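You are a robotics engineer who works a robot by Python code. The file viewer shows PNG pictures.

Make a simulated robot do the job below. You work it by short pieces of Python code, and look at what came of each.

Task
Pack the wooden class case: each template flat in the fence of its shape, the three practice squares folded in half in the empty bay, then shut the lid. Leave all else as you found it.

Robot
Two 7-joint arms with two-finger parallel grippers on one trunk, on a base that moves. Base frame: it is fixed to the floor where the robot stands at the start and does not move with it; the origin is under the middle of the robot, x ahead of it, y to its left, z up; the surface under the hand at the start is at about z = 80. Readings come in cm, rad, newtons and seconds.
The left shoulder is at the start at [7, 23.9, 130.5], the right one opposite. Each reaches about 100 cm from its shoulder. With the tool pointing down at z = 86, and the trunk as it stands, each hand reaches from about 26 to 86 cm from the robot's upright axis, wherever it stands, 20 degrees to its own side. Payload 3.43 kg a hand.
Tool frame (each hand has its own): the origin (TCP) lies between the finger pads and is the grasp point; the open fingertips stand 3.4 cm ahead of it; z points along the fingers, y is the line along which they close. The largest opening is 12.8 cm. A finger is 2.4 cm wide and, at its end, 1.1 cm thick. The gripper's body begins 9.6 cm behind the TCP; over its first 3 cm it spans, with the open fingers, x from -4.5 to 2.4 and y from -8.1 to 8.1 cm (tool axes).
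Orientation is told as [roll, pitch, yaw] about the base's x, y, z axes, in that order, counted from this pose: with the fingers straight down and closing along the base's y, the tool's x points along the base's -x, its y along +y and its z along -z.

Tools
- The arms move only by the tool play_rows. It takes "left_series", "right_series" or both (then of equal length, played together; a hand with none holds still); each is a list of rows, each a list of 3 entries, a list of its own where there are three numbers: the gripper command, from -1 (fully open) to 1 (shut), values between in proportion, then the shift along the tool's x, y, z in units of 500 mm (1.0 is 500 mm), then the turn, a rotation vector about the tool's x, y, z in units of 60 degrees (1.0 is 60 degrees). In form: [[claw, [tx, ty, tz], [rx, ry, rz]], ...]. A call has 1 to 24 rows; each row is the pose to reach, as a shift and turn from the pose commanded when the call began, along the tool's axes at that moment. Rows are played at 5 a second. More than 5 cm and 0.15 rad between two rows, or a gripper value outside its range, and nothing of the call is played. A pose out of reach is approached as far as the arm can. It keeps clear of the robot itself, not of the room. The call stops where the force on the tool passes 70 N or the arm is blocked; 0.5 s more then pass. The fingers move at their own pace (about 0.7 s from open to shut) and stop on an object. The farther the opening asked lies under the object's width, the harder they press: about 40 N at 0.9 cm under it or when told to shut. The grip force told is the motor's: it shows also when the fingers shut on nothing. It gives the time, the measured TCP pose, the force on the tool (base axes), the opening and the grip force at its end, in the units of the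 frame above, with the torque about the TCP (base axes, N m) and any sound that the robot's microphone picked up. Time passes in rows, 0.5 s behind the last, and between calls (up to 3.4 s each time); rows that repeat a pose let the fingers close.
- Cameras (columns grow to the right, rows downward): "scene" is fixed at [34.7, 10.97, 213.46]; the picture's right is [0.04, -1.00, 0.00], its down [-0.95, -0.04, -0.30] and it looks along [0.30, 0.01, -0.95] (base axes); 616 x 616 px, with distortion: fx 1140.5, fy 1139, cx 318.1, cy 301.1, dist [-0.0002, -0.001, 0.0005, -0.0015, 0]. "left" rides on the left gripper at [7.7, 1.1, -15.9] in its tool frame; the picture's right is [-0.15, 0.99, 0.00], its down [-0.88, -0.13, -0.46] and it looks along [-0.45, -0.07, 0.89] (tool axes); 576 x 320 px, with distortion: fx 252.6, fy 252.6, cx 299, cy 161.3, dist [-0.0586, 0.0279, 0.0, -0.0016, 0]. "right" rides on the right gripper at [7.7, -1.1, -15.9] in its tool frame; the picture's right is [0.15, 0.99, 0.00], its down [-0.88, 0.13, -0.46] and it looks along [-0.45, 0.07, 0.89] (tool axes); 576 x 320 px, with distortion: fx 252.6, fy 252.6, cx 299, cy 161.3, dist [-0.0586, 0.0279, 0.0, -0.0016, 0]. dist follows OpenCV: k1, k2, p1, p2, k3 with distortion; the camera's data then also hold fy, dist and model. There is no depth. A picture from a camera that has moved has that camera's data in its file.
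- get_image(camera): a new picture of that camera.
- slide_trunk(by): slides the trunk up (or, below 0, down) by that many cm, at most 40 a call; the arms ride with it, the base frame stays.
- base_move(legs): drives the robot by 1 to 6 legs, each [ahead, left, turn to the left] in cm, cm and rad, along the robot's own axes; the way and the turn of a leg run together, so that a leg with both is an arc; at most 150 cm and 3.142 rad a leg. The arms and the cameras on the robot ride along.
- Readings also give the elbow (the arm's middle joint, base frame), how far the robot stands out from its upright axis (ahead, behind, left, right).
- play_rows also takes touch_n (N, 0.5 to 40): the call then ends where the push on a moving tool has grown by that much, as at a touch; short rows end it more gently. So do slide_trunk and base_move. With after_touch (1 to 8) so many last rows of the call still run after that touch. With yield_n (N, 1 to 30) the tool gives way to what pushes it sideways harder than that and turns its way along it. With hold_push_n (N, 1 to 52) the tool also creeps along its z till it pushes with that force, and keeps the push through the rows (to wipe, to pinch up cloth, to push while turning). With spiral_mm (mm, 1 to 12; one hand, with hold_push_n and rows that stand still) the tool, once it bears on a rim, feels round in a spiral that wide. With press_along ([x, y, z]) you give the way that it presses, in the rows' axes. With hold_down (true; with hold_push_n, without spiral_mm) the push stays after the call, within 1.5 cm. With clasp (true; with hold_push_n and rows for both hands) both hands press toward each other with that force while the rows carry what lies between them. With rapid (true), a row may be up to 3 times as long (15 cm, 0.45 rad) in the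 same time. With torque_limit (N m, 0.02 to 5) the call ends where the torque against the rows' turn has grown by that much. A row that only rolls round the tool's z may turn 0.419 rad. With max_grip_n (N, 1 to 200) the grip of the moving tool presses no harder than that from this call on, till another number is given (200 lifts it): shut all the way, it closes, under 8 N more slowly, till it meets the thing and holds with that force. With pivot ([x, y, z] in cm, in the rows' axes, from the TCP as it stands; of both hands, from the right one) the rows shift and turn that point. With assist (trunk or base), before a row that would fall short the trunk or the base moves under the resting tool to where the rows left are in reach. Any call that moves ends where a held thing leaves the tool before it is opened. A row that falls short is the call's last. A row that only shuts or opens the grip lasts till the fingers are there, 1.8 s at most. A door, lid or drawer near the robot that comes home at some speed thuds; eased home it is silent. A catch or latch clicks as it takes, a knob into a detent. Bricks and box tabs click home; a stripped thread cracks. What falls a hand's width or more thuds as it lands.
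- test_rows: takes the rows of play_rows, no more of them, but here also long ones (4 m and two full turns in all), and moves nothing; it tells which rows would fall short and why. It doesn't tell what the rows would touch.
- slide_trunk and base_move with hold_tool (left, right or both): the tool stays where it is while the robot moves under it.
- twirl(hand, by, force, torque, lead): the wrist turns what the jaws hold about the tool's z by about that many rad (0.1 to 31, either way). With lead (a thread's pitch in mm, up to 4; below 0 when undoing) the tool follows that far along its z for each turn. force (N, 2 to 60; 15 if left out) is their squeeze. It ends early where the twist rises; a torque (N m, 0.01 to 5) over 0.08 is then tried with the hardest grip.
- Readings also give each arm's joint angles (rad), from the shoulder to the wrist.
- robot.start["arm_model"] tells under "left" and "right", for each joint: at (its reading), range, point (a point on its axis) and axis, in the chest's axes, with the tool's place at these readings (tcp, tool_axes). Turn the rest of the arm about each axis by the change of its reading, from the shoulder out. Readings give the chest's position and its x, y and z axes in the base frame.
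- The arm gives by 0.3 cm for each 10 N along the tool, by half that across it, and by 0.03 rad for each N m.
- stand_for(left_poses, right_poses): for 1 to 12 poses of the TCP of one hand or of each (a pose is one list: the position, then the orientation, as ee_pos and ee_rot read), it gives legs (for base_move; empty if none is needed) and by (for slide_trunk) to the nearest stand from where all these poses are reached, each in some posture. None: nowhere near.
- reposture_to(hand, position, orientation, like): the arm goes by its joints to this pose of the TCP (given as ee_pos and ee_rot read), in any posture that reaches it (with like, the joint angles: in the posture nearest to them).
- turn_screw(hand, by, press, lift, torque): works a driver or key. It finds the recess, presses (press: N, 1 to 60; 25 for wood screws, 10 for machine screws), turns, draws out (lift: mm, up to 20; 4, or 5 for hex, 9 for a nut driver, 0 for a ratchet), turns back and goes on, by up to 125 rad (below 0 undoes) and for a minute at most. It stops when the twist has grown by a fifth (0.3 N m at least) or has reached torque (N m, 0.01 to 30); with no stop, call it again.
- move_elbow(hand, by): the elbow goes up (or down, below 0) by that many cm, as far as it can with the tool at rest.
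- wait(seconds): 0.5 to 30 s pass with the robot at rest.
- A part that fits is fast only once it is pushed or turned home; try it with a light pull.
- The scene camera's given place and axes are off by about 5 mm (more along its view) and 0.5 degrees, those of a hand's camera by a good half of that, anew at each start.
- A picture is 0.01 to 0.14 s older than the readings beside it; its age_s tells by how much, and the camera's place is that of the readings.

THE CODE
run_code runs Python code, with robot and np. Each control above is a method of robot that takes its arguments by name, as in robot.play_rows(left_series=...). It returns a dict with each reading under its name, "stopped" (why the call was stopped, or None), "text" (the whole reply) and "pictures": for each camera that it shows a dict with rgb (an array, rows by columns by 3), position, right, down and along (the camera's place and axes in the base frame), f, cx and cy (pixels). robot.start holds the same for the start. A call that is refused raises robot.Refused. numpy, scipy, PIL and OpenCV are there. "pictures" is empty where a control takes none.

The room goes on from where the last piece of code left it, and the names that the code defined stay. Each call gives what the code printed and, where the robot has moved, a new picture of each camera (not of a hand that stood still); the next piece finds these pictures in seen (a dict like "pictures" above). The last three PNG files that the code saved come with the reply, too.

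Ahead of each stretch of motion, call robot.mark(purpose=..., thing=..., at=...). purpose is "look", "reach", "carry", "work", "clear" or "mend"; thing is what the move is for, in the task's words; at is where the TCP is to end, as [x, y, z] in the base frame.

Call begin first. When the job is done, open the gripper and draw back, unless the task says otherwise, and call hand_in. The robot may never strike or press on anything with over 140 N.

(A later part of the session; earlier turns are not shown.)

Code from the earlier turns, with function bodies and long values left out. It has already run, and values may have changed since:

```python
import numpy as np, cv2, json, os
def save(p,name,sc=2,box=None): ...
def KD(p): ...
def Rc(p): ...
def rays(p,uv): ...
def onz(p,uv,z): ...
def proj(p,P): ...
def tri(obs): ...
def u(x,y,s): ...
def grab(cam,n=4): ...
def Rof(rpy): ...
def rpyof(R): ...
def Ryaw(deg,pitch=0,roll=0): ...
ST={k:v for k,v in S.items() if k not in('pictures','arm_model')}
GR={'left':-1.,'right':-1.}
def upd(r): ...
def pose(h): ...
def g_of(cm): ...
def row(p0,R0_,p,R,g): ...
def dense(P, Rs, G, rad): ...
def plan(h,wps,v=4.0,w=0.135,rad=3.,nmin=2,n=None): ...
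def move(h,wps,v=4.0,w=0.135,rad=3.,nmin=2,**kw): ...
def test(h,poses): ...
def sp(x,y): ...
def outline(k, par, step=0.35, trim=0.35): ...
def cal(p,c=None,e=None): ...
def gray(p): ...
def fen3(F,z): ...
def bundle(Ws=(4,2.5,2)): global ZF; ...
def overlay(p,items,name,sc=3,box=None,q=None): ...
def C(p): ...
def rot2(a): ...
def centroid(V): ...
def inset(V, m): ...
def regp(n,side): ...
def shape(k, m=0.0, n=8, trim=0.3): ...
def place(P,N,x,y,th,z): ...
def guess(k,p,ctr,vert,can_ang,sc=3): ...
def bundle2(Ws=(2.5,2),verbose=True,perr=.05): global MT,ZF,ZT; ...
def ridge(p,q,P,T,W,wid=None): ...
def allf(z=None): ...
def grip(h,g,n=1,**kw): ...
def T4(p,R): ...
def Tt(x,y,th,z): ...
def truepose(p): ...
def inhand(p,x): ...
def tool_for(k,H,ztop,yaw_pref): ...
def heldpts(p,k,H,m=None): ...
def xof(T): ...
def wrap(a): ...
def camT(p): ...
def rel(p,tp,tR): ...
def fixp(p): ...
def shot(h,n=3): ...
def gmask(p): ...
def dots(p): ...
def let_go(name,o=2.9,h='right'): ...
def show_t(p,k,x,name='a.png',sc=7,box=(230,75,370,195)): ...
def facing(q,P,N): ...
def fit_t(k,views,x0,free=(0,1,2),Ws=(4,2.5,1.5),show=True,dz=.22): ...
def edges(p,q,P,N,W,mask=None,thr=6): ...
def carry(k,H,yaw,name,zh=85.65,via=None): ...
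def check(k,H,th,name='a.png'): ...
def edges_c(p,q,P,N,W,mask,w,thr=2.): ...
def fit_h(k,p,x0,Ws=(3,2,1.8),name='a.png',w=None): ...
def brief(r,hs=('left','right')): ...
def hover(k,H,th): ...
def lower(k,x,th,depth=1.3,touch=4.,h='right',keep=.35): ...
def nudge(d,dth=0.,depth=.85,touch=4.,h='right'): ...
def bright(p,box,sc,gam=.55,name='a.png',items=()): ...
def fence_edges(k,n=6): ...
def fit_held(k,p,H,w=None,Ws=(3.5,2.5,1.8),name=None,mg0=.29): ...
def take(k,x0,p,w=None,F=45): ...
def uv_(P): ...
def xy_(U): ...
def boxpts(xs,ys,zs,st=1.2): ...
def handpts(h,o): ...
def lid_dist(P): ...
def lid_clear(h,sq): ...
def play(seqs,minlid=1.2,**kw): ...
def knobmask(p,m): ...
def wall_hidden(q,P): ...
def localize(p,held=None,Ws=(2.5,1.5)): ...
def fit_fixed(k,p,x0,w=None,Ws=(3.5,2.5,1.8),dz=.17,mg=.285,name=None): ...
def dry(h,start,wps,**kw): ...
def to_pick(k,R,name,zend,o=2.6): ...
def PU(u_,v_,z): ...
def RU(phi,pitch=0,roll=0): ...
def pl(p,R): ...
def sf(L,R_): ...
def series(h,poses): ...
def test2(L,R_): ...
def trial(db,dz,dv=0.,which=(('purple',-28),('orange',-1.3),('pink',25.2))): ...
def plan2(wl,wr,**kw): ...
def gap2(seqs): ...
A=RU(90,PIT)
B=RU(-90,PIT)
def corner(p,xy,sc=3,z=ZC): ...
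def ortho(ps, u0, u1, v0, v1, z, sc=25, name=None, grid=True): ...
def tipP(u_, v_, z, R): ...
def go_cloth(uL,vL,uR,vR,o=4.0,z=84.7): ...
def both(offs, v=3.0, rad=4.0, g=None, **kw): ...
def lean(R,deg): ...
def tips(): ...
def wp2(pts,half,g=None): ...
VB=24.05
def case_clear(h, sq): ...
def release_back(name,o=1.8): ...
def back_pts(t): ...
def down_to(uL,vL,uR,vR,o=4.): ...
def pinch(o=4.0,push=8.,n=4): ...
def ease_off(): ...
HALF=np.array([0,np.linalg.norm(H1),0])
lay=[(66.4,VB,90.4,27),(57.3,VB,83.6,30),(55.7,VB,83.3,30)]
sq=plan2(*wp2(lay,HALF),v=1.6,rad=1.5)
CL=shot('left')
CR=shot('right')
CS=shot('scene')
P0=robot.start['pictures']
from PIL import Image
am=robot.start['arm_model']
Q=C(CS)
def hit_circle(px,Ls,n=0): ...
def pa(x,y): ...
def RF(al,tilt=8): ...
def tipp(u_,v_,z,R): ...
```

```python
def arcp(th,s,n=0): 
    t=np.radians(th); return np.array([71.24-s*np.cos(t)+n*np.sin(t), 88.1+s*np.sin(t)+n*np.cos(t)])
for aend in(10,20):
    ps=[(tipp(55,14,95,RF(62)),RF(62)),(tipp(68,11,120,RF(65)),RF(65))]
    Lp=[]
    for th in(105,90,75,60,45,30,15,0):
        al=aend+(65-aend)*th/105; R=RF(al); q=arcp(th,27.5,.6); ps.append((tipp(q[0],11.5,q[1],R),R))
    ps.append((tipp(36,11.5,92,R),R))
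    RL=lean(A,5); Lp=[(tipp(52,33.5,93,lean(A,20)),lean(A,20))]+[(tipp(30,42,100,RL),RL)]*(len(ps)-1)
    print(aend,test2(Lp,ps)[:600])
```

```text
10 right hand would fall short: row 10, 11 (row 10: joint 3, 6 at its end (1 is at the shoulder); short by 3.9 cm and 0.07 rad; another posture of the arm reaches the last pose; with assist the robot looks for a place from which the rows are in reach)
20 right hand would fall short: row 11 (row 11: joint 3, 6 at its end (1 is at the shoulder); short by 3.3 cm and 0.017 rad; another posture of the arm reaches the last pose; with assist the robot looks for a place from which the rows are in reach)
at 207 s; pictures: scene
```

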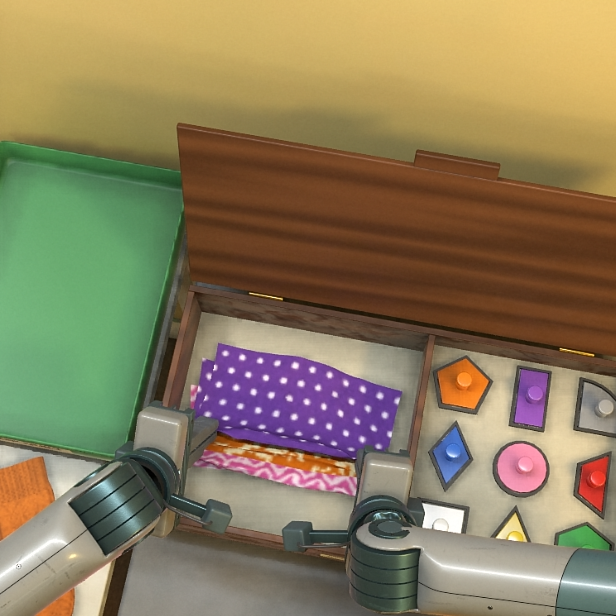

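```python
def RFL(al,tilt=8): return lean(RU(90,tilt),90-al)
for h,F in(('right',RF),('left',RFL)):
 for tilt in(8,16,25):
  for aend in(12,20,28):
    v0=14 if h=='right' else 33
    ps=[(tipp(55,v0,95,F(62)),F(62)),(tipp(68,11.5,120,F(65,tilt)),F(65,tilt))]
    for th in(105,90,75,60,45,30,15,0):
        al=aend+(65-aend)*th/105; R=F(al,tilt); q=arcp(th,27.5,.6); ps.append((tipp(q[0],11.5,q[1],R),R))
    ps.append((tipp(38,11.5,90.5,R),R))
    if h=='right':
        RL=lean(A,5); Lp=[(tipp(52,33.5,93,lean(A,20)),lean(A,20))]+[(tipp(30,42,100,RL),RL)]*(len(ps)-1); t=test2(Lp,ps)
    else:
        RL=lean(B,5); Lp=[(tipp(52,14.5,93,lean(B,20)),lean(B,20))]+[(tipp(30,-25,100,RL),RL)]*(len(ps)-1); t=test2(ps,Lp)
    print(h,tilt,aend,t[:150])
```

```text
right 8 12 right hand would fall short: row 10, 11 (row 10: joint 3, 5, 6 at its end (1 is at the shoulder); short by 2.4 cm and 0.052 rad; another posture of th
right 8 20 right hand would fall short: row 11 (row 11: joint 3, 6 at its end (1 is at the shoulder); short by 1.7 cm and 0.0 rad; another posture of the arm rea
right 8 28 every row is in reach
right 16 12 right hand would fall short: row 10, 11 (row 10: joint 3, 5 at its end (1 is at the shoulder); short by 7.7 cm and 0.14 rad; another posture of the ar
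right 16 20 right hand would fall short: row 10, 11 (row 10: joint 3, 5 at its end (1 is at the shoulder); short by 4.8 cm and 0.07 rad; another posture of the ar
right 16 28 right hand would fall short: row 10 (row 10: joint 3, 5 at its end (1 is at the shoulder); short by 1.4 cm and 0.017 rad; another posture of the arm r
right 25 12 right hand would fall short: row 8, 9, 10, 11 (row 8: joint 5 at its end (1 is at the shoulder); short by 6.3 cm and 0.122 rad; another posture of the
right 25 20 right hand would fall short: row 8, 9, 10, 11 (row 8: joint 5 at its end (1 is at the shoulder); short by 3.4 cm and 0.052 rad; another posture of the
right 25 28 right hand would fall short: row 9, 10, 11 (row 9: joint 5 at its end (1 is at the shoulder); short by 7.5 cm and 0.105 rad; another posture of the ar
left 8 12 left hand would fall short: row 8, 9, 10, 11 (row 8: joint 5 at its end (1 is at the shoulder); short by 4.7 cm and 0.087 rad; another posture of the 
left 8 20 left hand would fall short: row 8, 9, 10, 11 (row 8: joint 5 at its end (1 is at the shoulder); short by 1.7 cm and 0.017 rad; another posture of the 
left 8 28 left hand would fall short: row 9, 10, 11 (row 9: joint 5 at its end (1 is at the shoulder); short by 5.8 cm and 0.07 rad; another posture of the arm 
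left 16 12 left hand would fall short: row 8, 9, 10, 11 (row 8: joint 5 at its end (1 is at the shoulder); short by 4.8 cm and 0.087 rad; another posture of the 
left 16 20 left hand would fall short: row 8, 9, 10, 11 (row 8: joint 5 at its end (1 is at the shoulder); short by 1.8 cm and 0.035 rad; another posture of the 
left 16 28 left hand would fall short: row 9, 10, 11 (row 9: joint 5 at its end (1 is at the shoulder); short by 5.8 cm and 0.087 rad; another posture of the arm
left 25 12 right hand would fall short: row 2, 3, 4, 5, 6, 7, 8, 9, 10, 11 (row 2: joint 4 at its end (1 is at the shoulder); short by 10.0 cm and 0.052 rad; the
left 25 20 right hand would fall short: row 2, 3, 4, 5, 6, 7, 8, 9, 10, 11 (row 2: joint 4 at its end (1 is at the shoulder); short by 10.0 cm and 0.052 rad; the
left 25 28 right hand would fall short: row 2, 3, 4, 5, 6, 7, 8, 9, 10, 11 (row 2: joint 4 at its end (1 is at the shoulder); short by 10.0 cm and 0.052 rad; the
at 207 s; pictures: scene
```

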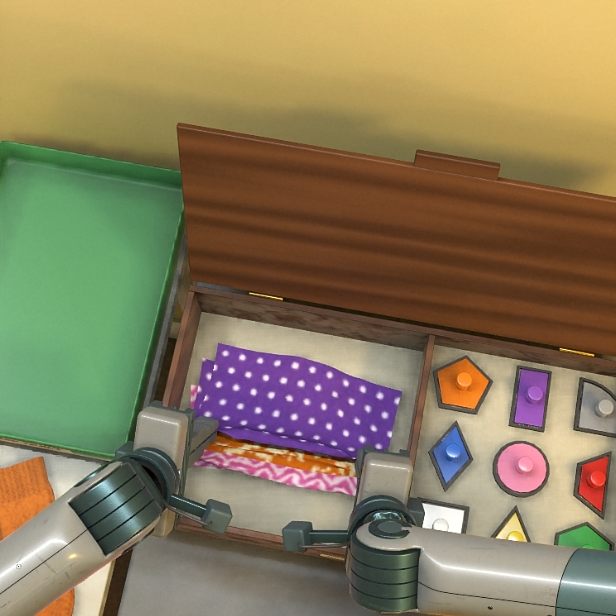

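```python
RL=lean(A,5); R65=RF(65)
pre=tipp(76.3,11.5,119.3,R65)
robot.mark(purpose='clear',thing='purple practice square',at=[float(v) for v in wp2([(52.7,VB,93,20)],HALF)[1][-1][0]])
z=[[0,0,0],[0,0,0]]; r=upd(robot.play_rows(left_series=[[g_of(1.8)]+z],right_series=[[g_of(1.8)]+z])); GR['left']=GR['right']=g_of(1.8); brief(r)
t=np.mean(tips(),0)
wl,wr=wp2(back_pts(t),HALF)
wl=wl+[(tipp(43,38,99,lean(A,12)),lean(A,12),g_of(7)),(tipp(30,42,101,RL),RL,-1.)]
wr=wr+[(tipp(58,13,106,R65),R65,g_of(3.5)),(tipp(70,11.5,121.5,R65),R65,g_of(5.6)),(pre,R65,g_of(5.6))]
sq=plan2(wl,wr,v=3.2,rad=3.5)
print(len(sq['left']),case_clear('left',sq['left']),case_clear('right',sq['right']),lid_clear('left',sq['left']),lid_clear('right',sq['right']))
print(test2([w[:2] for w in wl]+[wl[-1][:2]],[w[:2] for w in wr]))
print([np.round(uv_(x[0]),1) for x in sq['left'][:6]],[np.round(uv_(x[0]),1) for x in sq['right'][:6]])
assert min(case_clear('left',sq['left']),case_clear('right',sq['right']))>.9
robot.mark(purpose='reach',thing='lid',at=[float(v) for v in pre])
r=play(sq)
CR=shot('right'); CS=shot('scene'); CL=shot('left')
save(CR,'a.png',4,(170,0,430,200))
ortho([CS],46,72,9,39,82.,sc=32,name='b.png')
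```

```text
t=207.2 stopped=None
 left pos [58.73, 25.29, 86.03] rpy [-30.    7.3  77.2] F [1.1, 1.0, -1.3] T [-0.2, 0.05, -0.08] open 1.77 grip 0.1 q [ 0.94  0.79 -1.28  1.69 -2.29  0.96 -0.8 ]
 right pos [55.47, 5.84, 86.02] rpy [ 30.2   6.5 -94.8] F [2.3, -0.9, -0.3] T [0.13, 0.33, 0.15] open 1.81 grip 0.0 q [ 1.19  0.2  -1.71  1.6  -2.51  1.29  0.14]
17 2.0 2.1 (np.float64(14.2), 0, 17) (np.float64(2.1), 16, 17)
every row is in reach
[array([53.9, 33.9, 87.2]), array([53.3, 33.9, 89.4]), array([52.7, 33.9, 91.7]), array([52.1, 33.9, 93.9]), array([51.2, 34.2, 95.9]), array([49.7, 34.8, 97.5])] [array([53.6, 14.2, 87.7]), array([52.9, 14.2, 90.8]), array([52.2, 14.2, 94. ]), array([52.2, 14. , 97.1]), array([ 53. ,  13.7, 100.2]), array([ 54.2,  13.3, 103.1])]
  lid clearance right (np.float64(2.1), 16, 17)
  track err [ 0.22  0.11 -0.19] [-0.32  0.12 -0.37]
  track err [-0.03  0.18 -0.14] [-0.15 -0.1   0.08]
t=211.2 stopped=None
 left pos [36.02, 37.59, 104.16] rpy [-5.   8.3 80.2] F [0.8, 0.2, -0.4] T [-0.03, 0.14, -0.01] open 12.79 grip 0.0 q [ 1.16  1.29 -1.18  2.23 -1.62  1.47 -0.82]
 right pos [75.65, -0.27, 122.21] rpy [ 25.3   7.1 -95.2] F [1.4, -0.3, 0.0] T [0.02, 0.22, 0.07] open 5.6 grip 0.1 q [ 1.69  0.1  -1.39  0.89 -1.87  1.42 -0.66]
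at 211 s; pictures: scene, right, left, a.png, b.png
```

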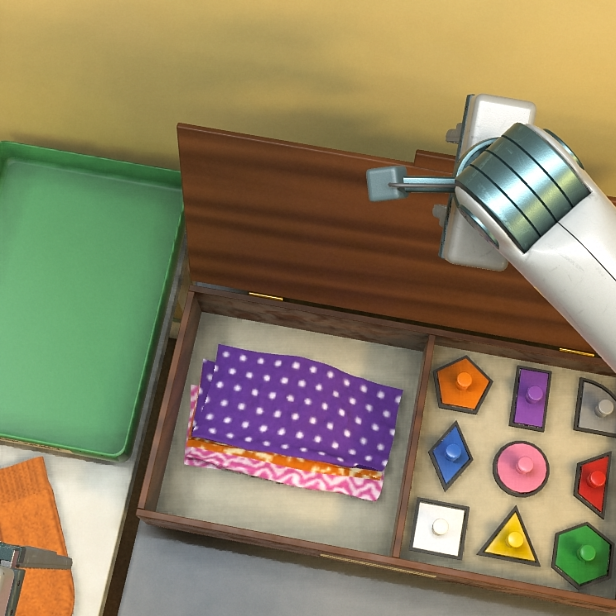

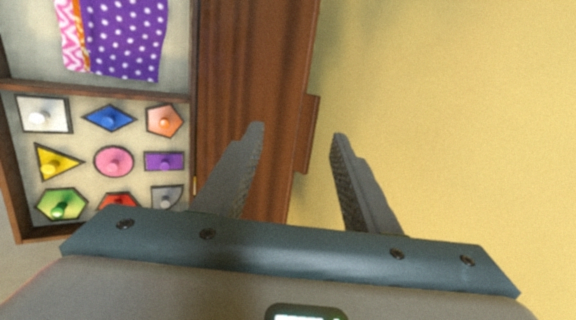

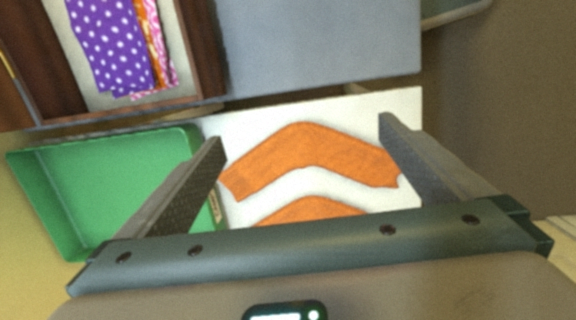

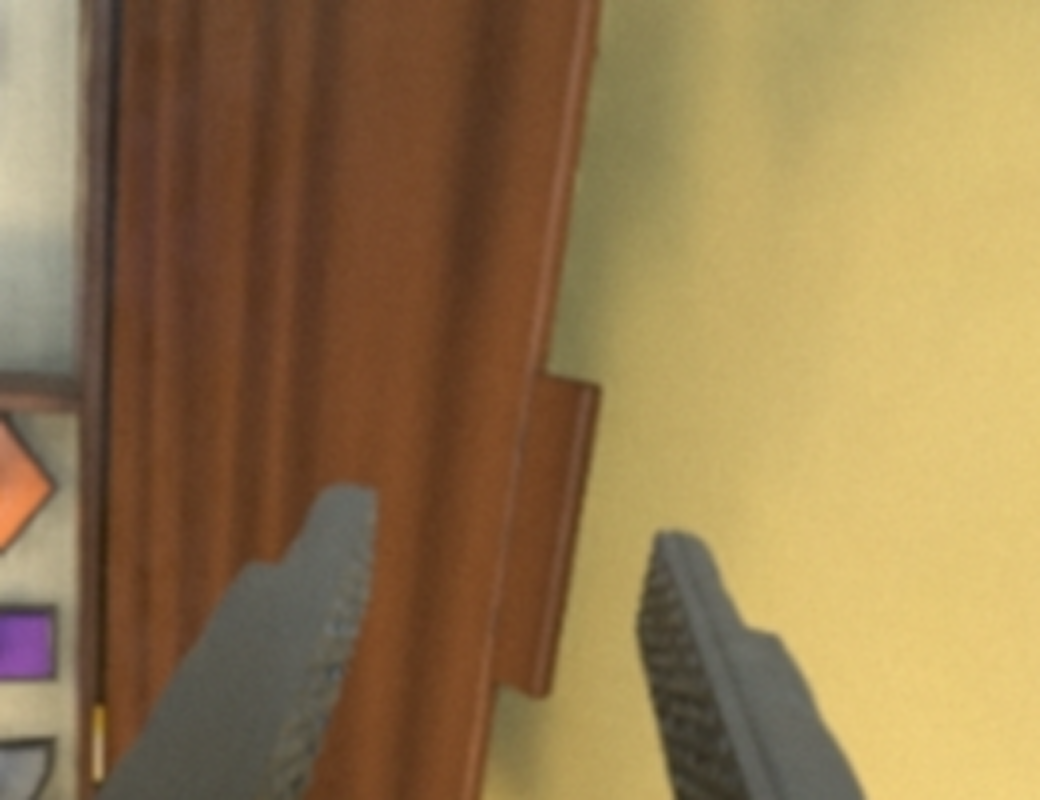

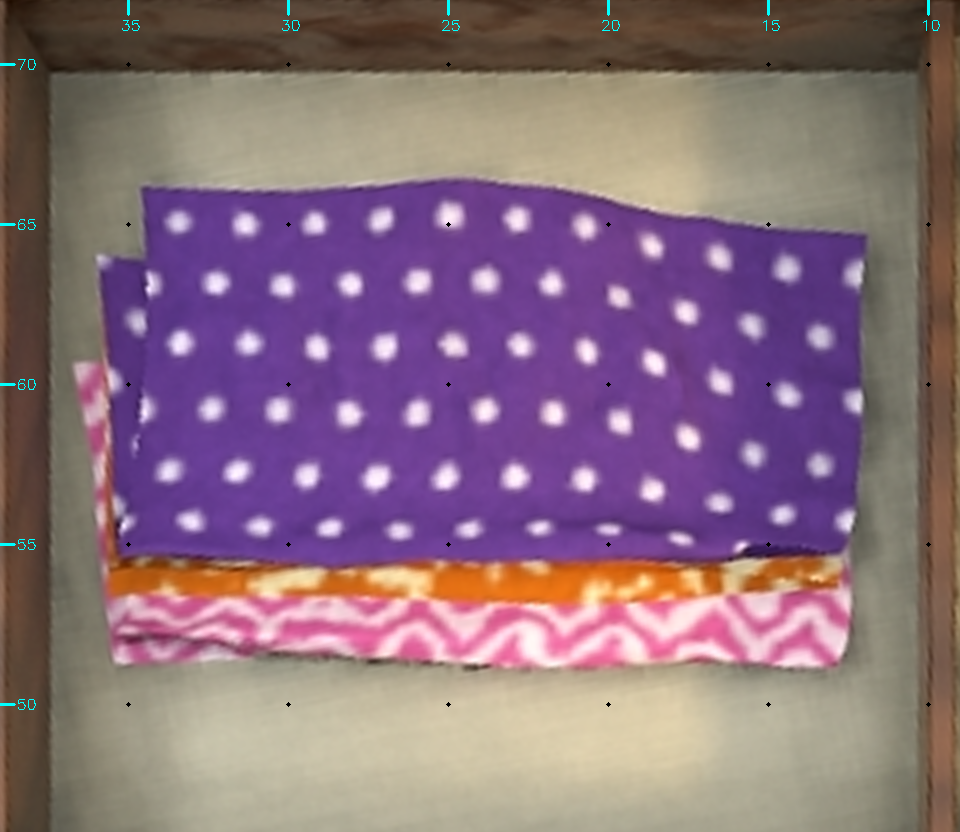

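```python
def ph(x,y): return (170+(x+.5)/4-.5,(y+.5)/4-.5)
QR=C(CR)
for nm,a,b in(('in L',pa(158,200),ph(584,384)),('in R',pa(655,289),ph(537,697)),('out L',pa(163,176),ph(601,387)),('out R',pa(660,260),ph(549,697)),('base L',pa(145,278),ph(530,372)),('base R',pa(640,363),ph(492,681))):
    X,e=tri([(Q,a),(QR,b)]); U=uv_(X); print(nm,U,e,'s',round(np.hypot(U[0]-71.24,U[2]-88.1),2),'th',round(np.degrees(np.arctan2(U[2]-88.1,71.24-U[0])),1))
# depth by the known width only
for z in(115,115.5,116,116.5,117):
    print(z,uv_(onz(QR,ph(584,384),z)),uv_(onz(QR,ph(537,697),z)),'| scene',uv_(onz(Q,pa(158,200),z)),uv_(onz(Q,pa(655,289),z)))
save(CL,'a.png',5,(0,0,240,150))
save(CR,'b.png',4,(0,0,230,250))
save(CS,'c.png',6,(290,520,460,600))
```

```text
in L [ 78.34  15.41 117.49] [array([0.3, 0.3]), array([ 0.4, -0.4])] s 30.24 th 103.6
in R [ 78.73   7.68 116.83] [array([-0.1, -1. ]), array([-1. ,  0.1])] s 29.69 th 104.6
out L [ 78.7   15.4  117.62] [array([0.3, 0.3]), array([ 0.3, -0.4])] s 30.44 th 104.2
out R [ 79.17   7.65 116.79] [array([-0. , -0.3]), array([-0.3,  0. ])] s 29.76 th 105.5
base L [ 77.5   15.43 116.47] [array([0. , 0.1]), array([ 0.1, -0. ])] s 29.06 th 102.4
base R [ 78.06   7.62 115.56] [array([ 0. , -1.2]), array([-1.1,  0. ])] s 28.3 th 103.9
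115 [ 79.78  15.19 115.  ] [ 79.92   6.86 115.  ] | scene [ 79.56  15.44 115.  ] [ 79.5   7.5 115. ]
115.5 [ 79.48  15.23 115.5 ] [ 79.62   7.08 115.5 ] | scene [ 79.32  15.44 115.5 ] [ 79.26   7.54 115.5 ]
116 [ 79.19  15.27 116.  ] [ 79.33   7.31 116.  ] | scene [ 79.08  15.44 116.  ] [ 79.02   7.59 116.  ]
116.5 [ 78.9  15.3 116.5] [ 79.03   7.54 116.5 ] | scene [ 78.84  15.44 116.5 ] [ 78.78   7.63 116.5 ]
117 [ 78.6   15.34 117.  ] [ 78.73   7.77 117.  ] | scene [ 78.6   15.45 117.  ] [ 78.54   7.67 117.  ]
at 211 s; pictures: a.png, b.png, c.png
```

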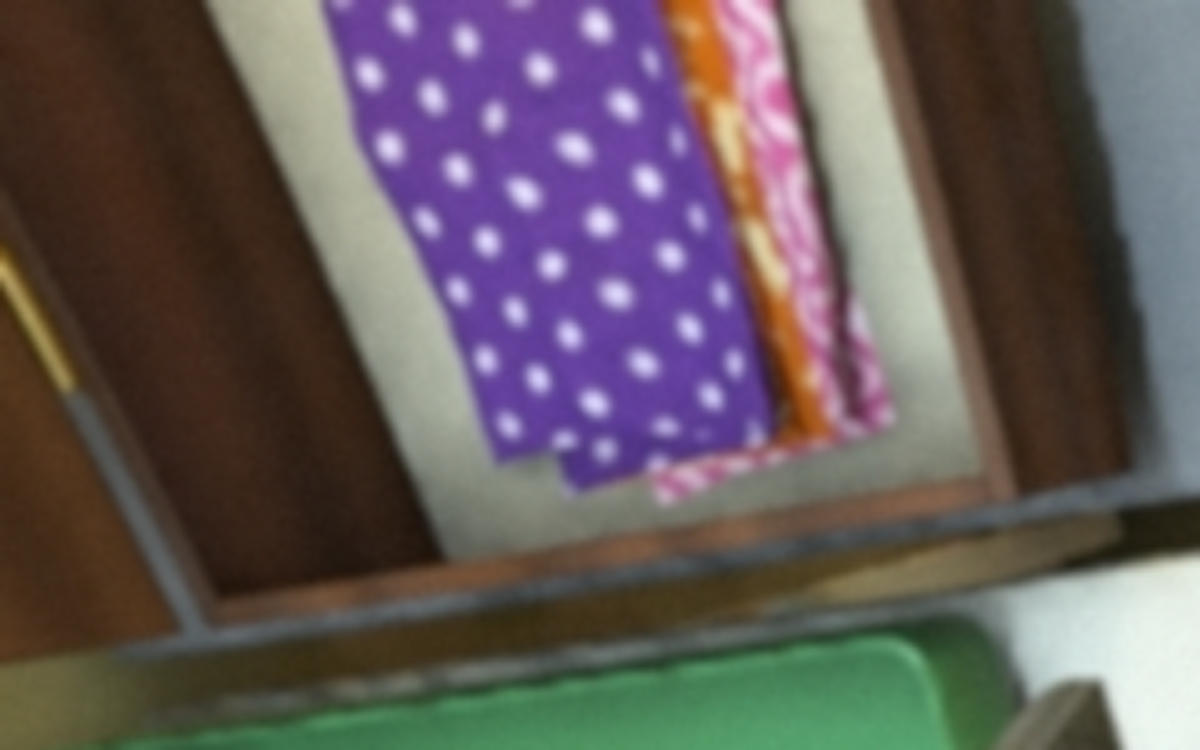

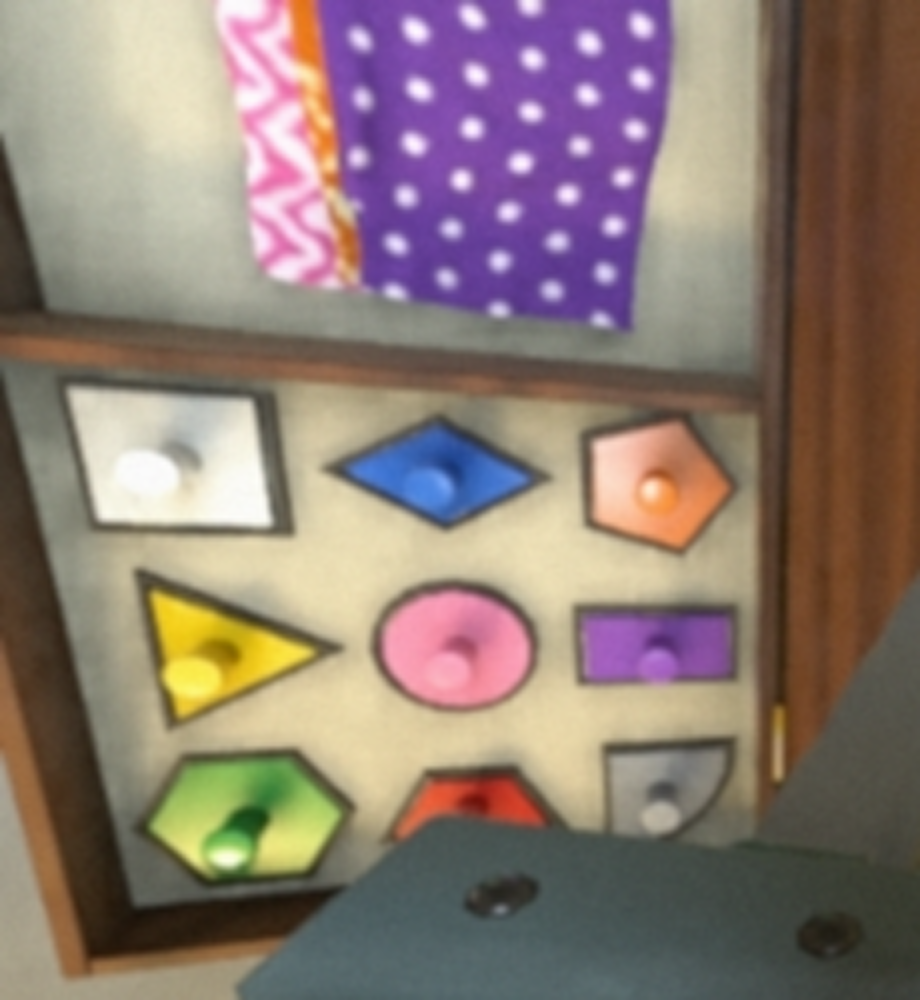

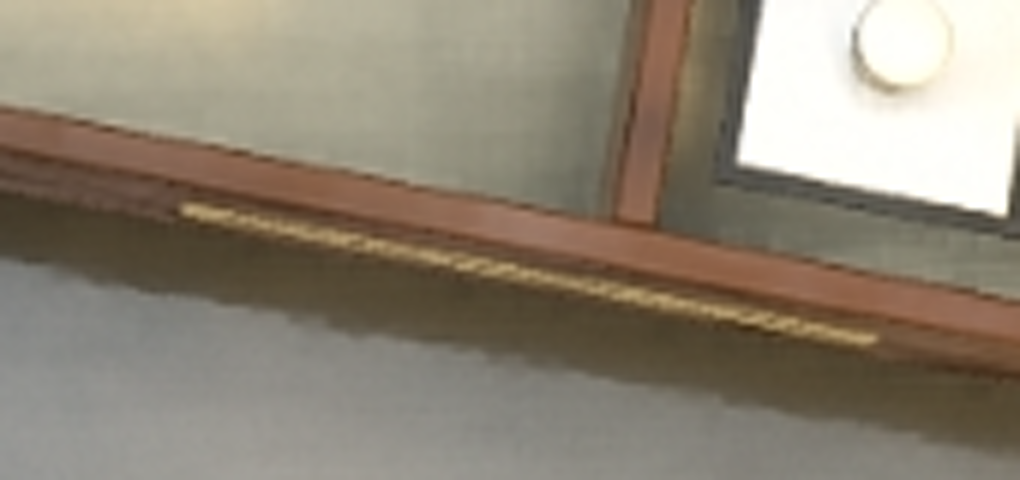

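```python
HG=np.array([71.4,88.4]); SS=29.2; TT=.7; VT=11.5
def fork(th,o=None,centre=False,dz=0):
    al=np.interp(th,[0,105],[32,65]); a=np.radians(al); t=np.radians(th); de=t-a
    d=np.interp(th,[0,8,35,105],[1.25,1.35,2.0,2.3])
    I=HG+SS*np.array([-np.cos(t),np.sin(t)]); zt=np.array([np.cos(a),-np.sin(a)]); yf=np.array([np.sin(a),np.cos(a)])
    lat=d*(np.logaddexp(0,np.tan(de)/.05)*.05)
    need=d*np.tan(de)+TT*np.cos(de) if de>0 else TT/np.cos(de)-d*np.tan(de)
    if o is None: o=np.interp(th,[0,70,105],[2.3,2.3,3.2])
    c=I+d*zt-lat*yf+((need if centre else o)/2)*yf
    R=RF(al); return (tipp(c[0],VT,c[1]+dz,R),R,g_of(o)),need,o,c
for th in(105,95,85,70,55,40,25,10,0): print(th,*fork(th)[1:])
ins=fork(105,o=4.6,centre=True)[0]
arc=[fork(th)[0] for th in np.arange(105,-1,-7.5)]
print(test2(None,[ins[:2]]+[w[:2] for w in arc]+[(tipp(37,VT,92,RF(34)),RF(34))]))
robot.mark(purpose='reach',thing='lid (its tab)',at=[float(v) for v in ins[0]])
mid=(np.array(pose('right')[0])*.35+ins[0]*.65,ins[1],g_of(5.6))
r=play({'right':plan('right',[mid,ins],v=1.5,rad=1)},minlid=None)
CR=shot('right'); save(CR,'a.png',4,(170,0,430,200))
```

```text
105 2.4661602618910288 3.2 [ 79.63 114.38]
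95 2.059936910918431 2.942857142857143 [ 75.01 115.5 ]
85 1.7212991095520214 2.6857142857142855 [ 70.22 115.73]
70 1.2893857665382602 2.3 [ 63.11 114.41]
55 0.905228735723196 2.3 [ 56.72 111.34]
40 0.8638597636760456 2.3 [ 51.27 106.56]
25 1.1909056301521228 2.3 [ 47.02 100.5 ]
10 1.42948218314776 2.3 [44.45 93.61]
0 1.6065115722401266 2.3 [43.87 88.71]
every row is in reach
  track err [-0.07  0.22 -0.17] [-0.38 -0.13  0.19]
t=213.9 stopped=None
 right pos [78.58, -0.69, 117.11] rpy [ 25.4   6.9 -95.1] F [1.6, 0.2, -0.4] T [-0.05, 0.22, 0.05] open 4.52 grip 0.1 q [ 1.63  0.04 -1.41  0.73 -1.89  1.32 -0.76]
at 214 s; pictures: scene, right, a.png
```

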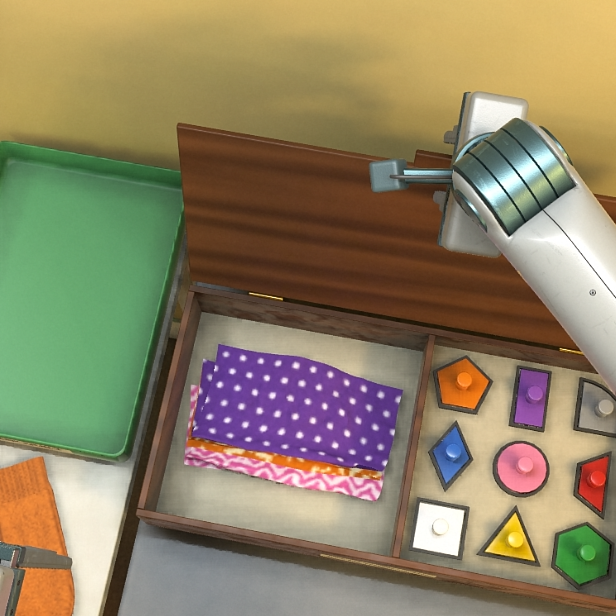

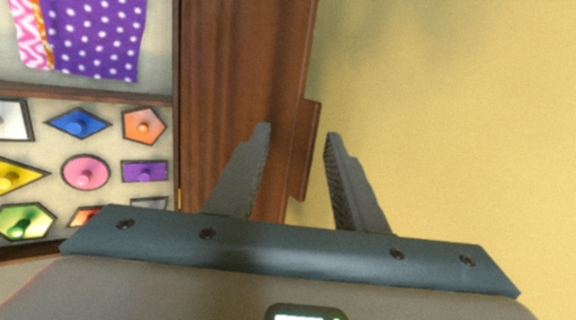

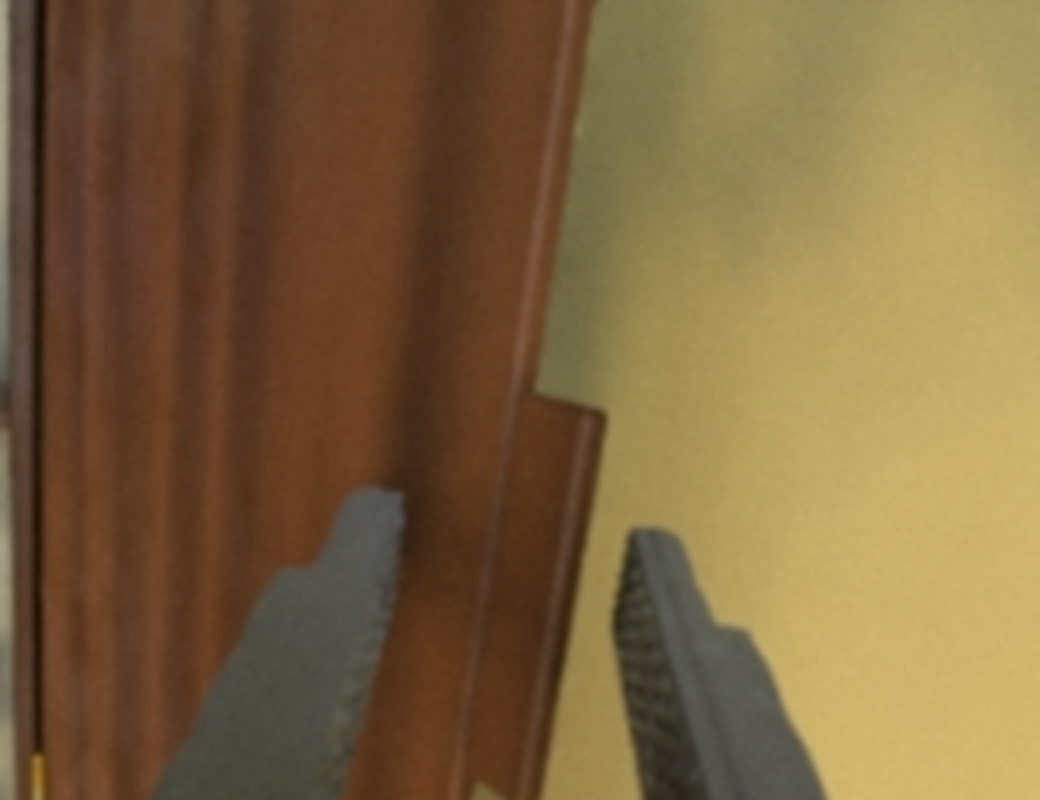

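```python
QR2=C(CR)
for nm,s_,a,b in(('in L',pa(158,200),ph(584,384),ph(587,411)),('in R',pa(655,289),ph(537,697),ph(527,803)),('out L',pa(163,176),ph(601,387),ph(607,415)),('base L',pa(145,278),ph(530,372),ph(517,390)),('base R',pa(640,363),ph(492,681),ph(463,772))):
    X,e=tri([(QR,a),(QR2,b)]); U=uv_(X); X2,e2=tri([(Q,s_),(QR2,b)]); print(nm,U,e,'|',uv_(X2))
for z in(116,116.5,117):
    print(z,uv_(onz(QR2,ph(587,411),z)),uv_(onz(QR2,ph(527,803),z)))
print(tips())
save(CR,'a.png',5,(220,60,400,230))
```

```text
in L [ 78.15  15.41 117.83] [array([ 0.4, -0.1]), array([-0.5,  0.1])] | [ 78.18  15.44 117.86]
in R [ 79.38   7.31 116.  ] [array([0.5, 0. ]), array([-0.6, -0. ])] | [ 78.9    7.67 116.61]
out L [ 78.58  15.39 117.8 ] [array([ 0.1, -0. ]), array([-0.1,  0. ])] | [ 78.63  15.41 117.77]
base L [ 79.67  15.12 112.34] [array([0.2, 0.1]), array([-0.3, -0.2])] | [ 77.69  15.45 116.19]
base R [ 79.13   6.82 113.68] [array([-0.4, -0.1]), array([0.5, 0.2])] | [ 78.32   7.56 114.94]
116 [ 79.28  15.22 116.  ] [ 79.44   7.29 116.  ]
116.5 [ 78.98  15.28 116.5 ] [ 79.13   7.6  116.5 ]
117 [ 78.68  15.33 117.  ] [ 78.83   7.91 117.  ]
[array([ 30.,  42., 101.]), array([ 79.3 ,  11.5 , 114.23])]
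at 214 s; pictures: a.png
```

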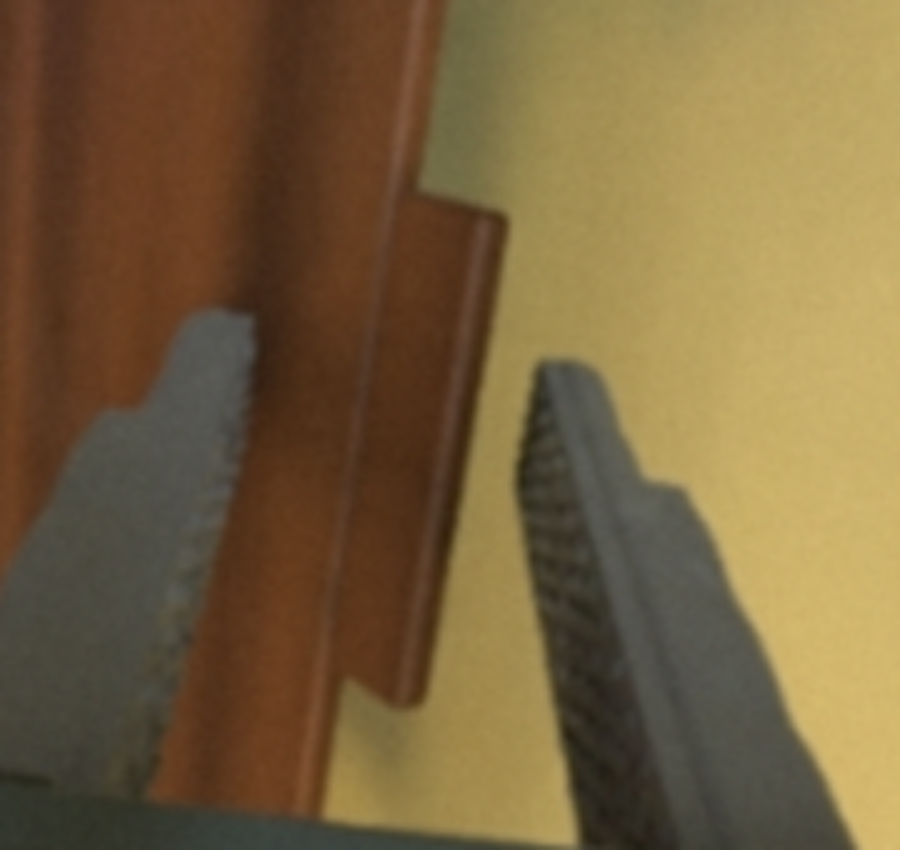

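```python
SS=29.1
robot.mark(purpose='work',thing='lid',at=[float(v) for v in fork(0)[0][0]])
sq=[fork(th)[0] for th in(104,102.5,100.5,98,95.5,93,90.5,88,85.5,83,80.5,78,76)]
r=play({'right':sq},minlid=None,touch_n=15)
print(r['text'][-500:])
CR=shot('right'); save(CR,'a.png',5,(220,60,400,230))
```

```text
track err [-0.09  0.22 -0.12] [-0.19  0.18  0.32]
t=220.9 stopped=None
 right pos [64.89, 1.41, 117.74] rpy [ 34.2   6.4 -93.9] F [2.5, -1.1, -0.9] T [0.16, 0.26, 0.18] open 2.62 grip 0.0 q [ 1.63  0.29 -1.48  1.58 -2.08  1.46 -0.17]
9]
right_ft_torque: [0.16, 0.26, 0.18]
right_opening: 2.62
right_finger_force: 0.0
right_joint angles: [1.628, 0.288, -1.475, 1.58, -2.082, 1.457, -0.168]
right_elbow: [38.9, -31.4, 133.5]
right joints allow a turn about the tool's z of: [3.665, -2.967]
trunk travel left (down, up): [-78.7, 15.3]
robot x, y, heading: [-10.03, 1.43, 0.004]
stands out: [79.0, 30.0, 72.0, 40.0]
chest position: [-9.55, 1.77, 130.73]
chest axes: [[1.0, 0.0001, -0.0039], [-0.0001, 1.0, -0.0016], [0.0039, 0.0016, 1.0]]
at 221 s; pictures: scene, right, a.png
```

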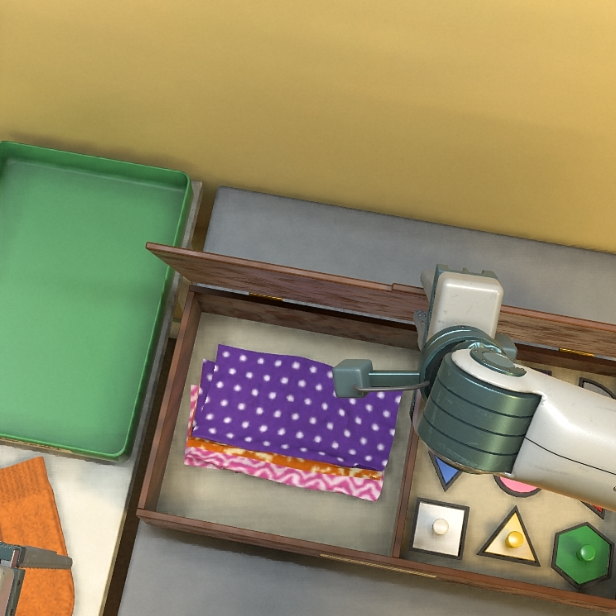

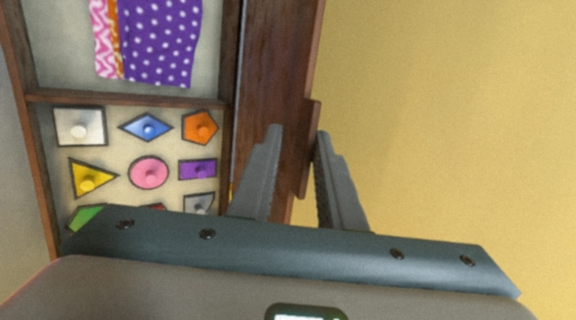

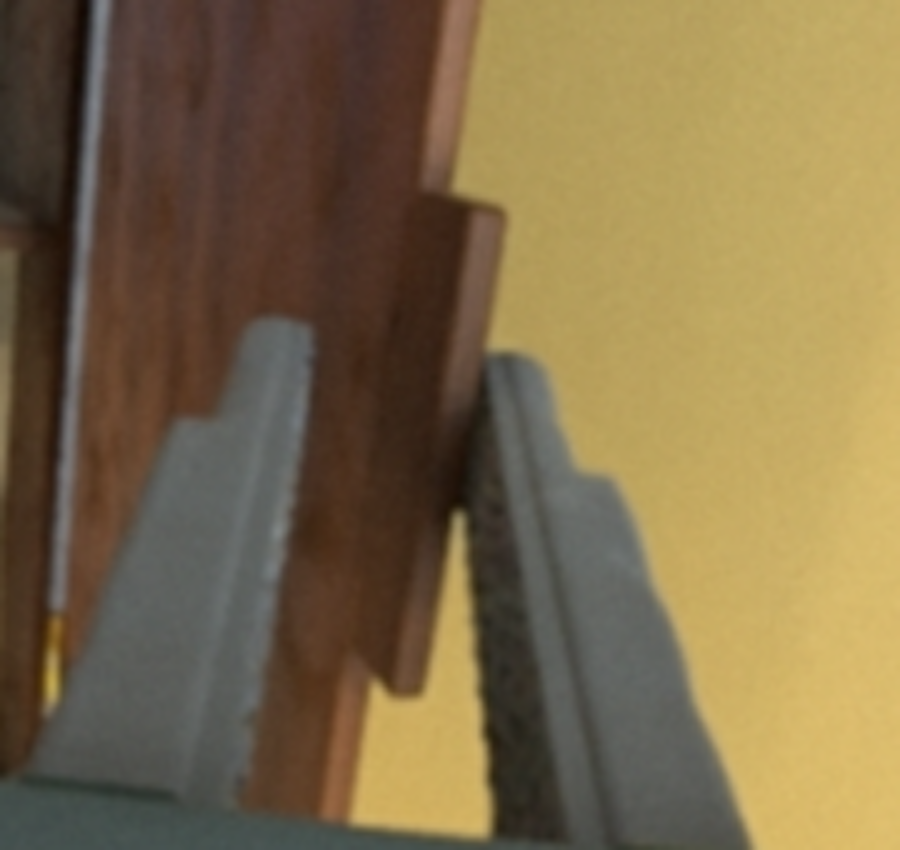

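```python
def p5(x,y): return (220+(x+.5)/5-.5,60+(y+.5)/5-.5)
def tabfit(q,a,b,w=7.9):
    # both corners on a line along v, w apart
    o=uv_(np.array(q['position'])); da=uv_(np.array(q['position'])+rays(q,a)[0])-o; db=uv_(np.array(q['position'])+rays(q,b)[0])-o
    ts=np.linalg.lstsq(np.c_[da,-db],[0,w,0],rcond=None)[0]; Pa=o+ts[0]*da; Pb=o+ts[1]*db; m=(Pa+Pb)/2
    return Pa,Pb,'s',round(np.hypot(m[0]-HG[0],m[2]-HG[1]),2),'th',round(np.degrees(np.arctan2(m[2]-HG[1],HG[0]-m[0])),1)
f=tabfit(C(CR),p5(469,206),p5(397,695)); print(f)
assert abs(f[3]-SS)<.7
ths=[74,71]+list(np.arange(67,19,-4.))+[20,17.2,14.8,13,12]
sq=[fork(th)[0] for th in ths]; print(ths)
r=play({'right':sq},minlid=None)
print([l for l in r['text'].split('\n') if 'sound' in l or 'heard' in l])
CR=shot('right'); save(CR,'a.png',5,(220,60,400,230))
```

```text
(array([ 65.51,  15.3 , 116.6 ]), array([ 65.63,   7.4 , 116.7 ]), 's', np.float64(28.85), 'th', np.float64(78.3))
[74, 71, np.float64(67.0), np.float64(63.0), np.float64(59.0), np.float64(55.0), np.float64(51.0), np.float64(47.0), np.float64(43.0), np.float64(39.0), np.float64(35.0), np.float64(31.0), np.float64(27.0), np.float64(23.0), 20, 17.2, 14.8, 13, 12]
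  track err [-0.1   0.11 -0.15] [-0.36  0.13  0.09]
t=225.1 stopped=None
 right pos [43.14, 4.63, 96.36] rpy [ 54.4   4.3 -92.1] F [3.3, -1.8, -2.3] T [0.12, 0.33, 0.27] open 2.36 grip 0.4 q [ 1.5   0.03 -2.17  2.15 -2.71  1.77  0.84]
[]
at 225 s; pictures: scene, right, a.png
```

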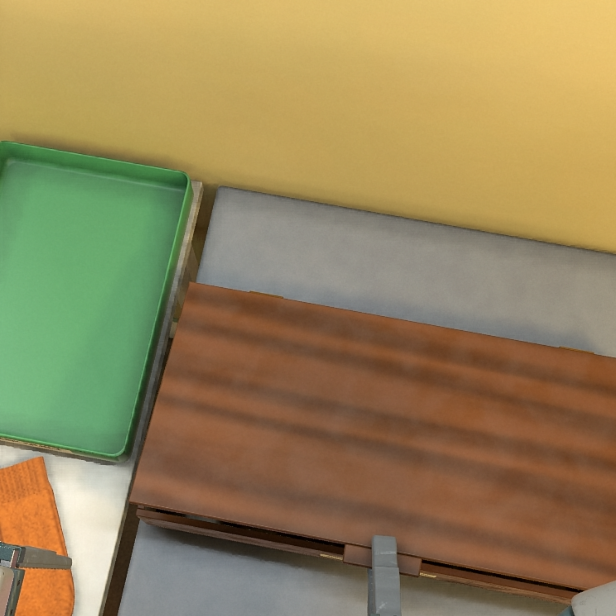

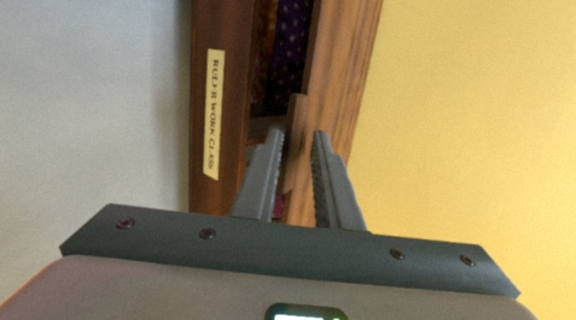

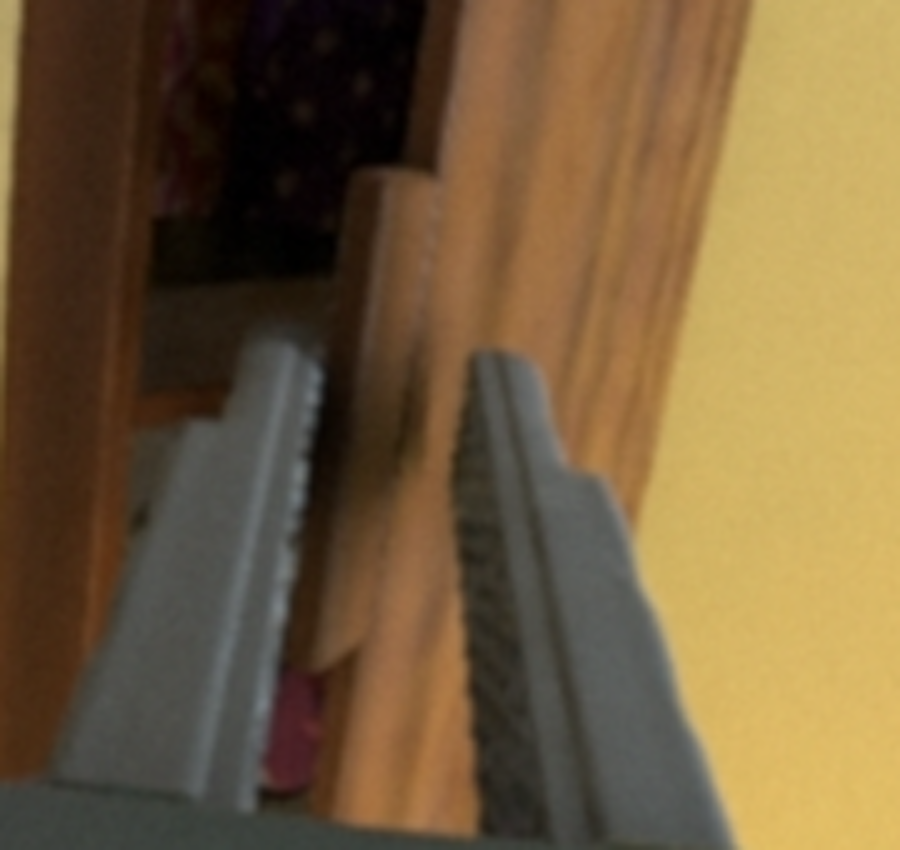

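```python
CS=shot('scene'); Q=C(CS)
print(tabfit(C(CR),p5(381,168),p5(313,672)))
save(CS,'a.png',8,(320,520,450,600))
p,R=pose('right'); o=ST['right_opening']
for nm,sy in(('lower',-1),('upper',1)):
    print(nm,[uv_(p+R@[x,sy*o/2,3.4]) for x in(-1.2,1.2)])
ortho([CS],38,48,2,22,95.,sc=40,name='b.png')
print(test2(None,[fork(th)[0][:2] for th in(8,4,0,-2)]+[(tipp(37,VT,92,RF(34)),RF(34))]))
```

```text
(array([42.81, 15.55, 94.92]), array([42.85,  7.65, 94.98]), 's', np.float64(29.31), 'th', np.float64(12.9))
lower [array([44.11, 10.39, 93.34]), array([43.84, 12.76, 93.52])]
upper [array([45.5 , 10.4 , 95.25]), array([45.22, 12.78, 95.43])]
every row is in reach
at 225 s; pictures: scene, a.png, b.png
```

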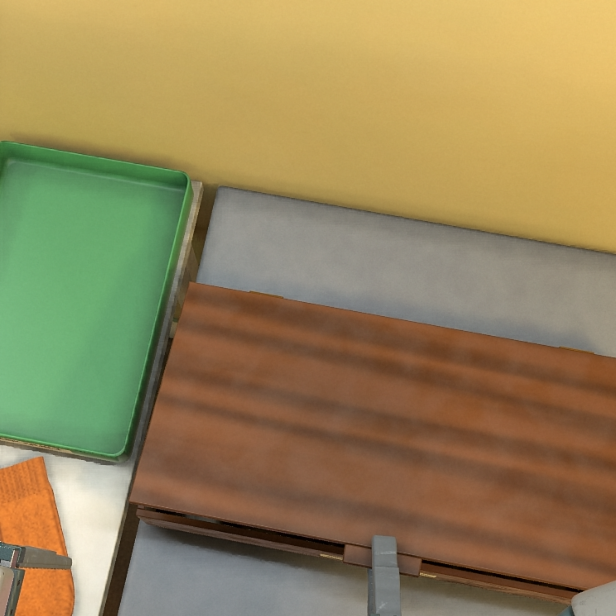

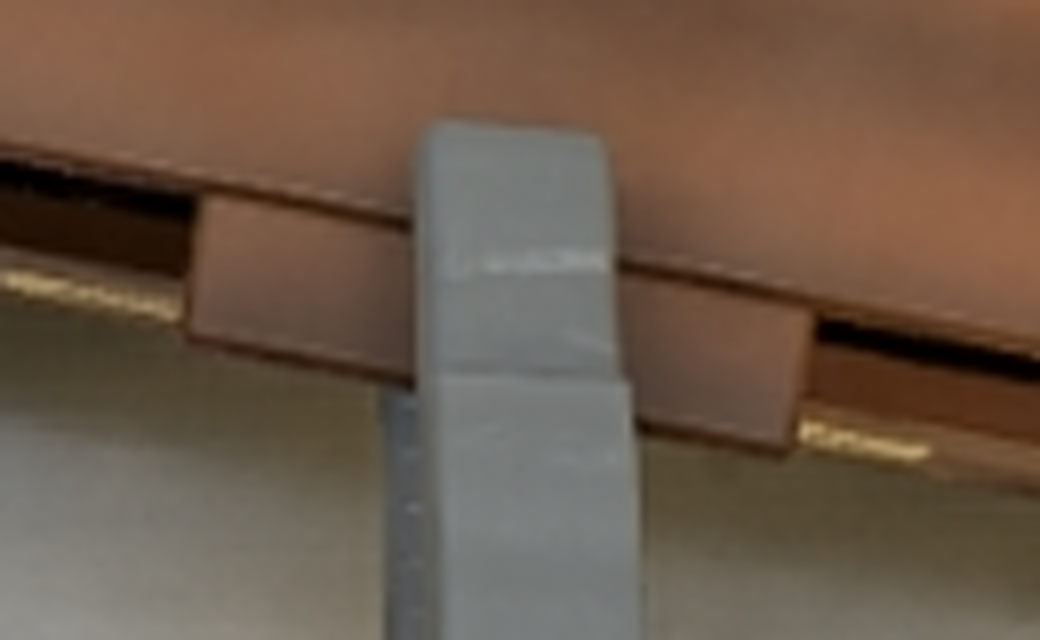

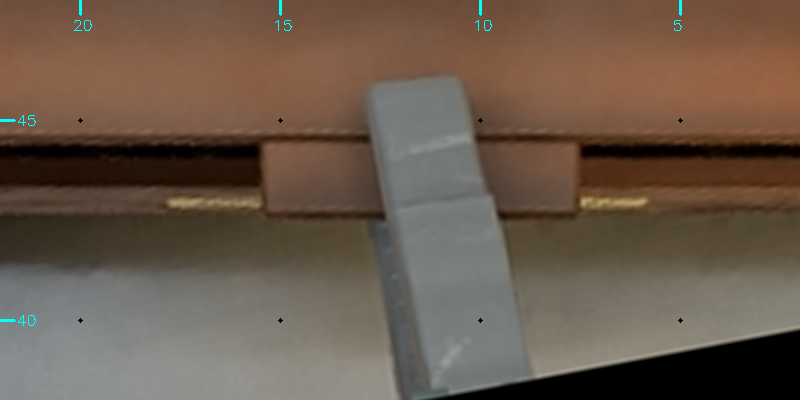

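```python
sq=[fork(th)[0] for th in(10.8,9.1,7.4,5.7,4.2,2.9,1.9,1.1,.4,-.2,-.8,-1.4,-2,-2.6,-3.2)]
r=play({'right':sq},minlid=None,touch_n=6)
print(r['text'][:700])
p,R=pose('right'); o=ST['right_opening']
for nm,sy in(('lower',-1),('upper',1)):
    print(nm,[uv_(p+R@[x,sy*o/2,3.4]) for x in(-1.2,1.2)])
CR=shot('right'); save(CR,'a.png',4,(170,0,430,220))
```

```text
track err [-0.08  0.07  0.  ] [-0.34 -0.12  0.13]
t=228.8 stopped=stopped in row 13 (right hand): the force on the tool changed by as much as was asked; the commanded pose now lies on the row's line, as far along as the tool got
 right pos [42.28, 4.73, 90.25] rpy [ 58.4   3.9 -91.8] F [4.3, -1.2, 0.7] T [0.05, 0.23, 0.27] open 2.36 grip 0.5 q [ 1.38 -0.02 -2.29  2.05 -2.86  1.81  0.9 ]
t: 228.8
left_ee_pos: [36.06, 37.58, 104.12]
left_ee_rot: [-0.087, 0.145, 1.4]
left_wrist_force: [0.7, 0.3, -0.7]
left_ft_torque: [-0.07, 0.11, 0.01]
left_opening: 12.79
left_finger_force: 0.0
left_joint angles: [1.175, 1.286, -1.201, 2.227, -1.621, 1.464, -0.819]
left_elbow: [11.2, 65.8, 126.0]
right_ee_pos: [42.28, 4.73, 90.25]
right_ee_rot: [1.019, 0.068, -1.602]
right_wrist_force: [4.3, -1.2, 0.7]
right_ft_torque: [0.05, 0.23, 0.27]
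right_opening: 2.36
right_finger_force: 0.5
right_joint angles: [1.381, -0.019, -2.286, 2.049, -2.862, 1.808, 0.895]
right_elbow: [38.5, -19.1, 120.5]
right joints allow a turn about the tool's z of: [2.094, -4.189]
trunk travel left (down, up): [-78.7, 15.3]
lower [array([43.46, 10.36, 87.39]), array([43.17, 12.74, 87.55])]
upper [array([44.7 , 10.37, 89.39]), array([44.41, 12.75, 89.56])]
at 229 s; pictures: scene, right, a.png
```

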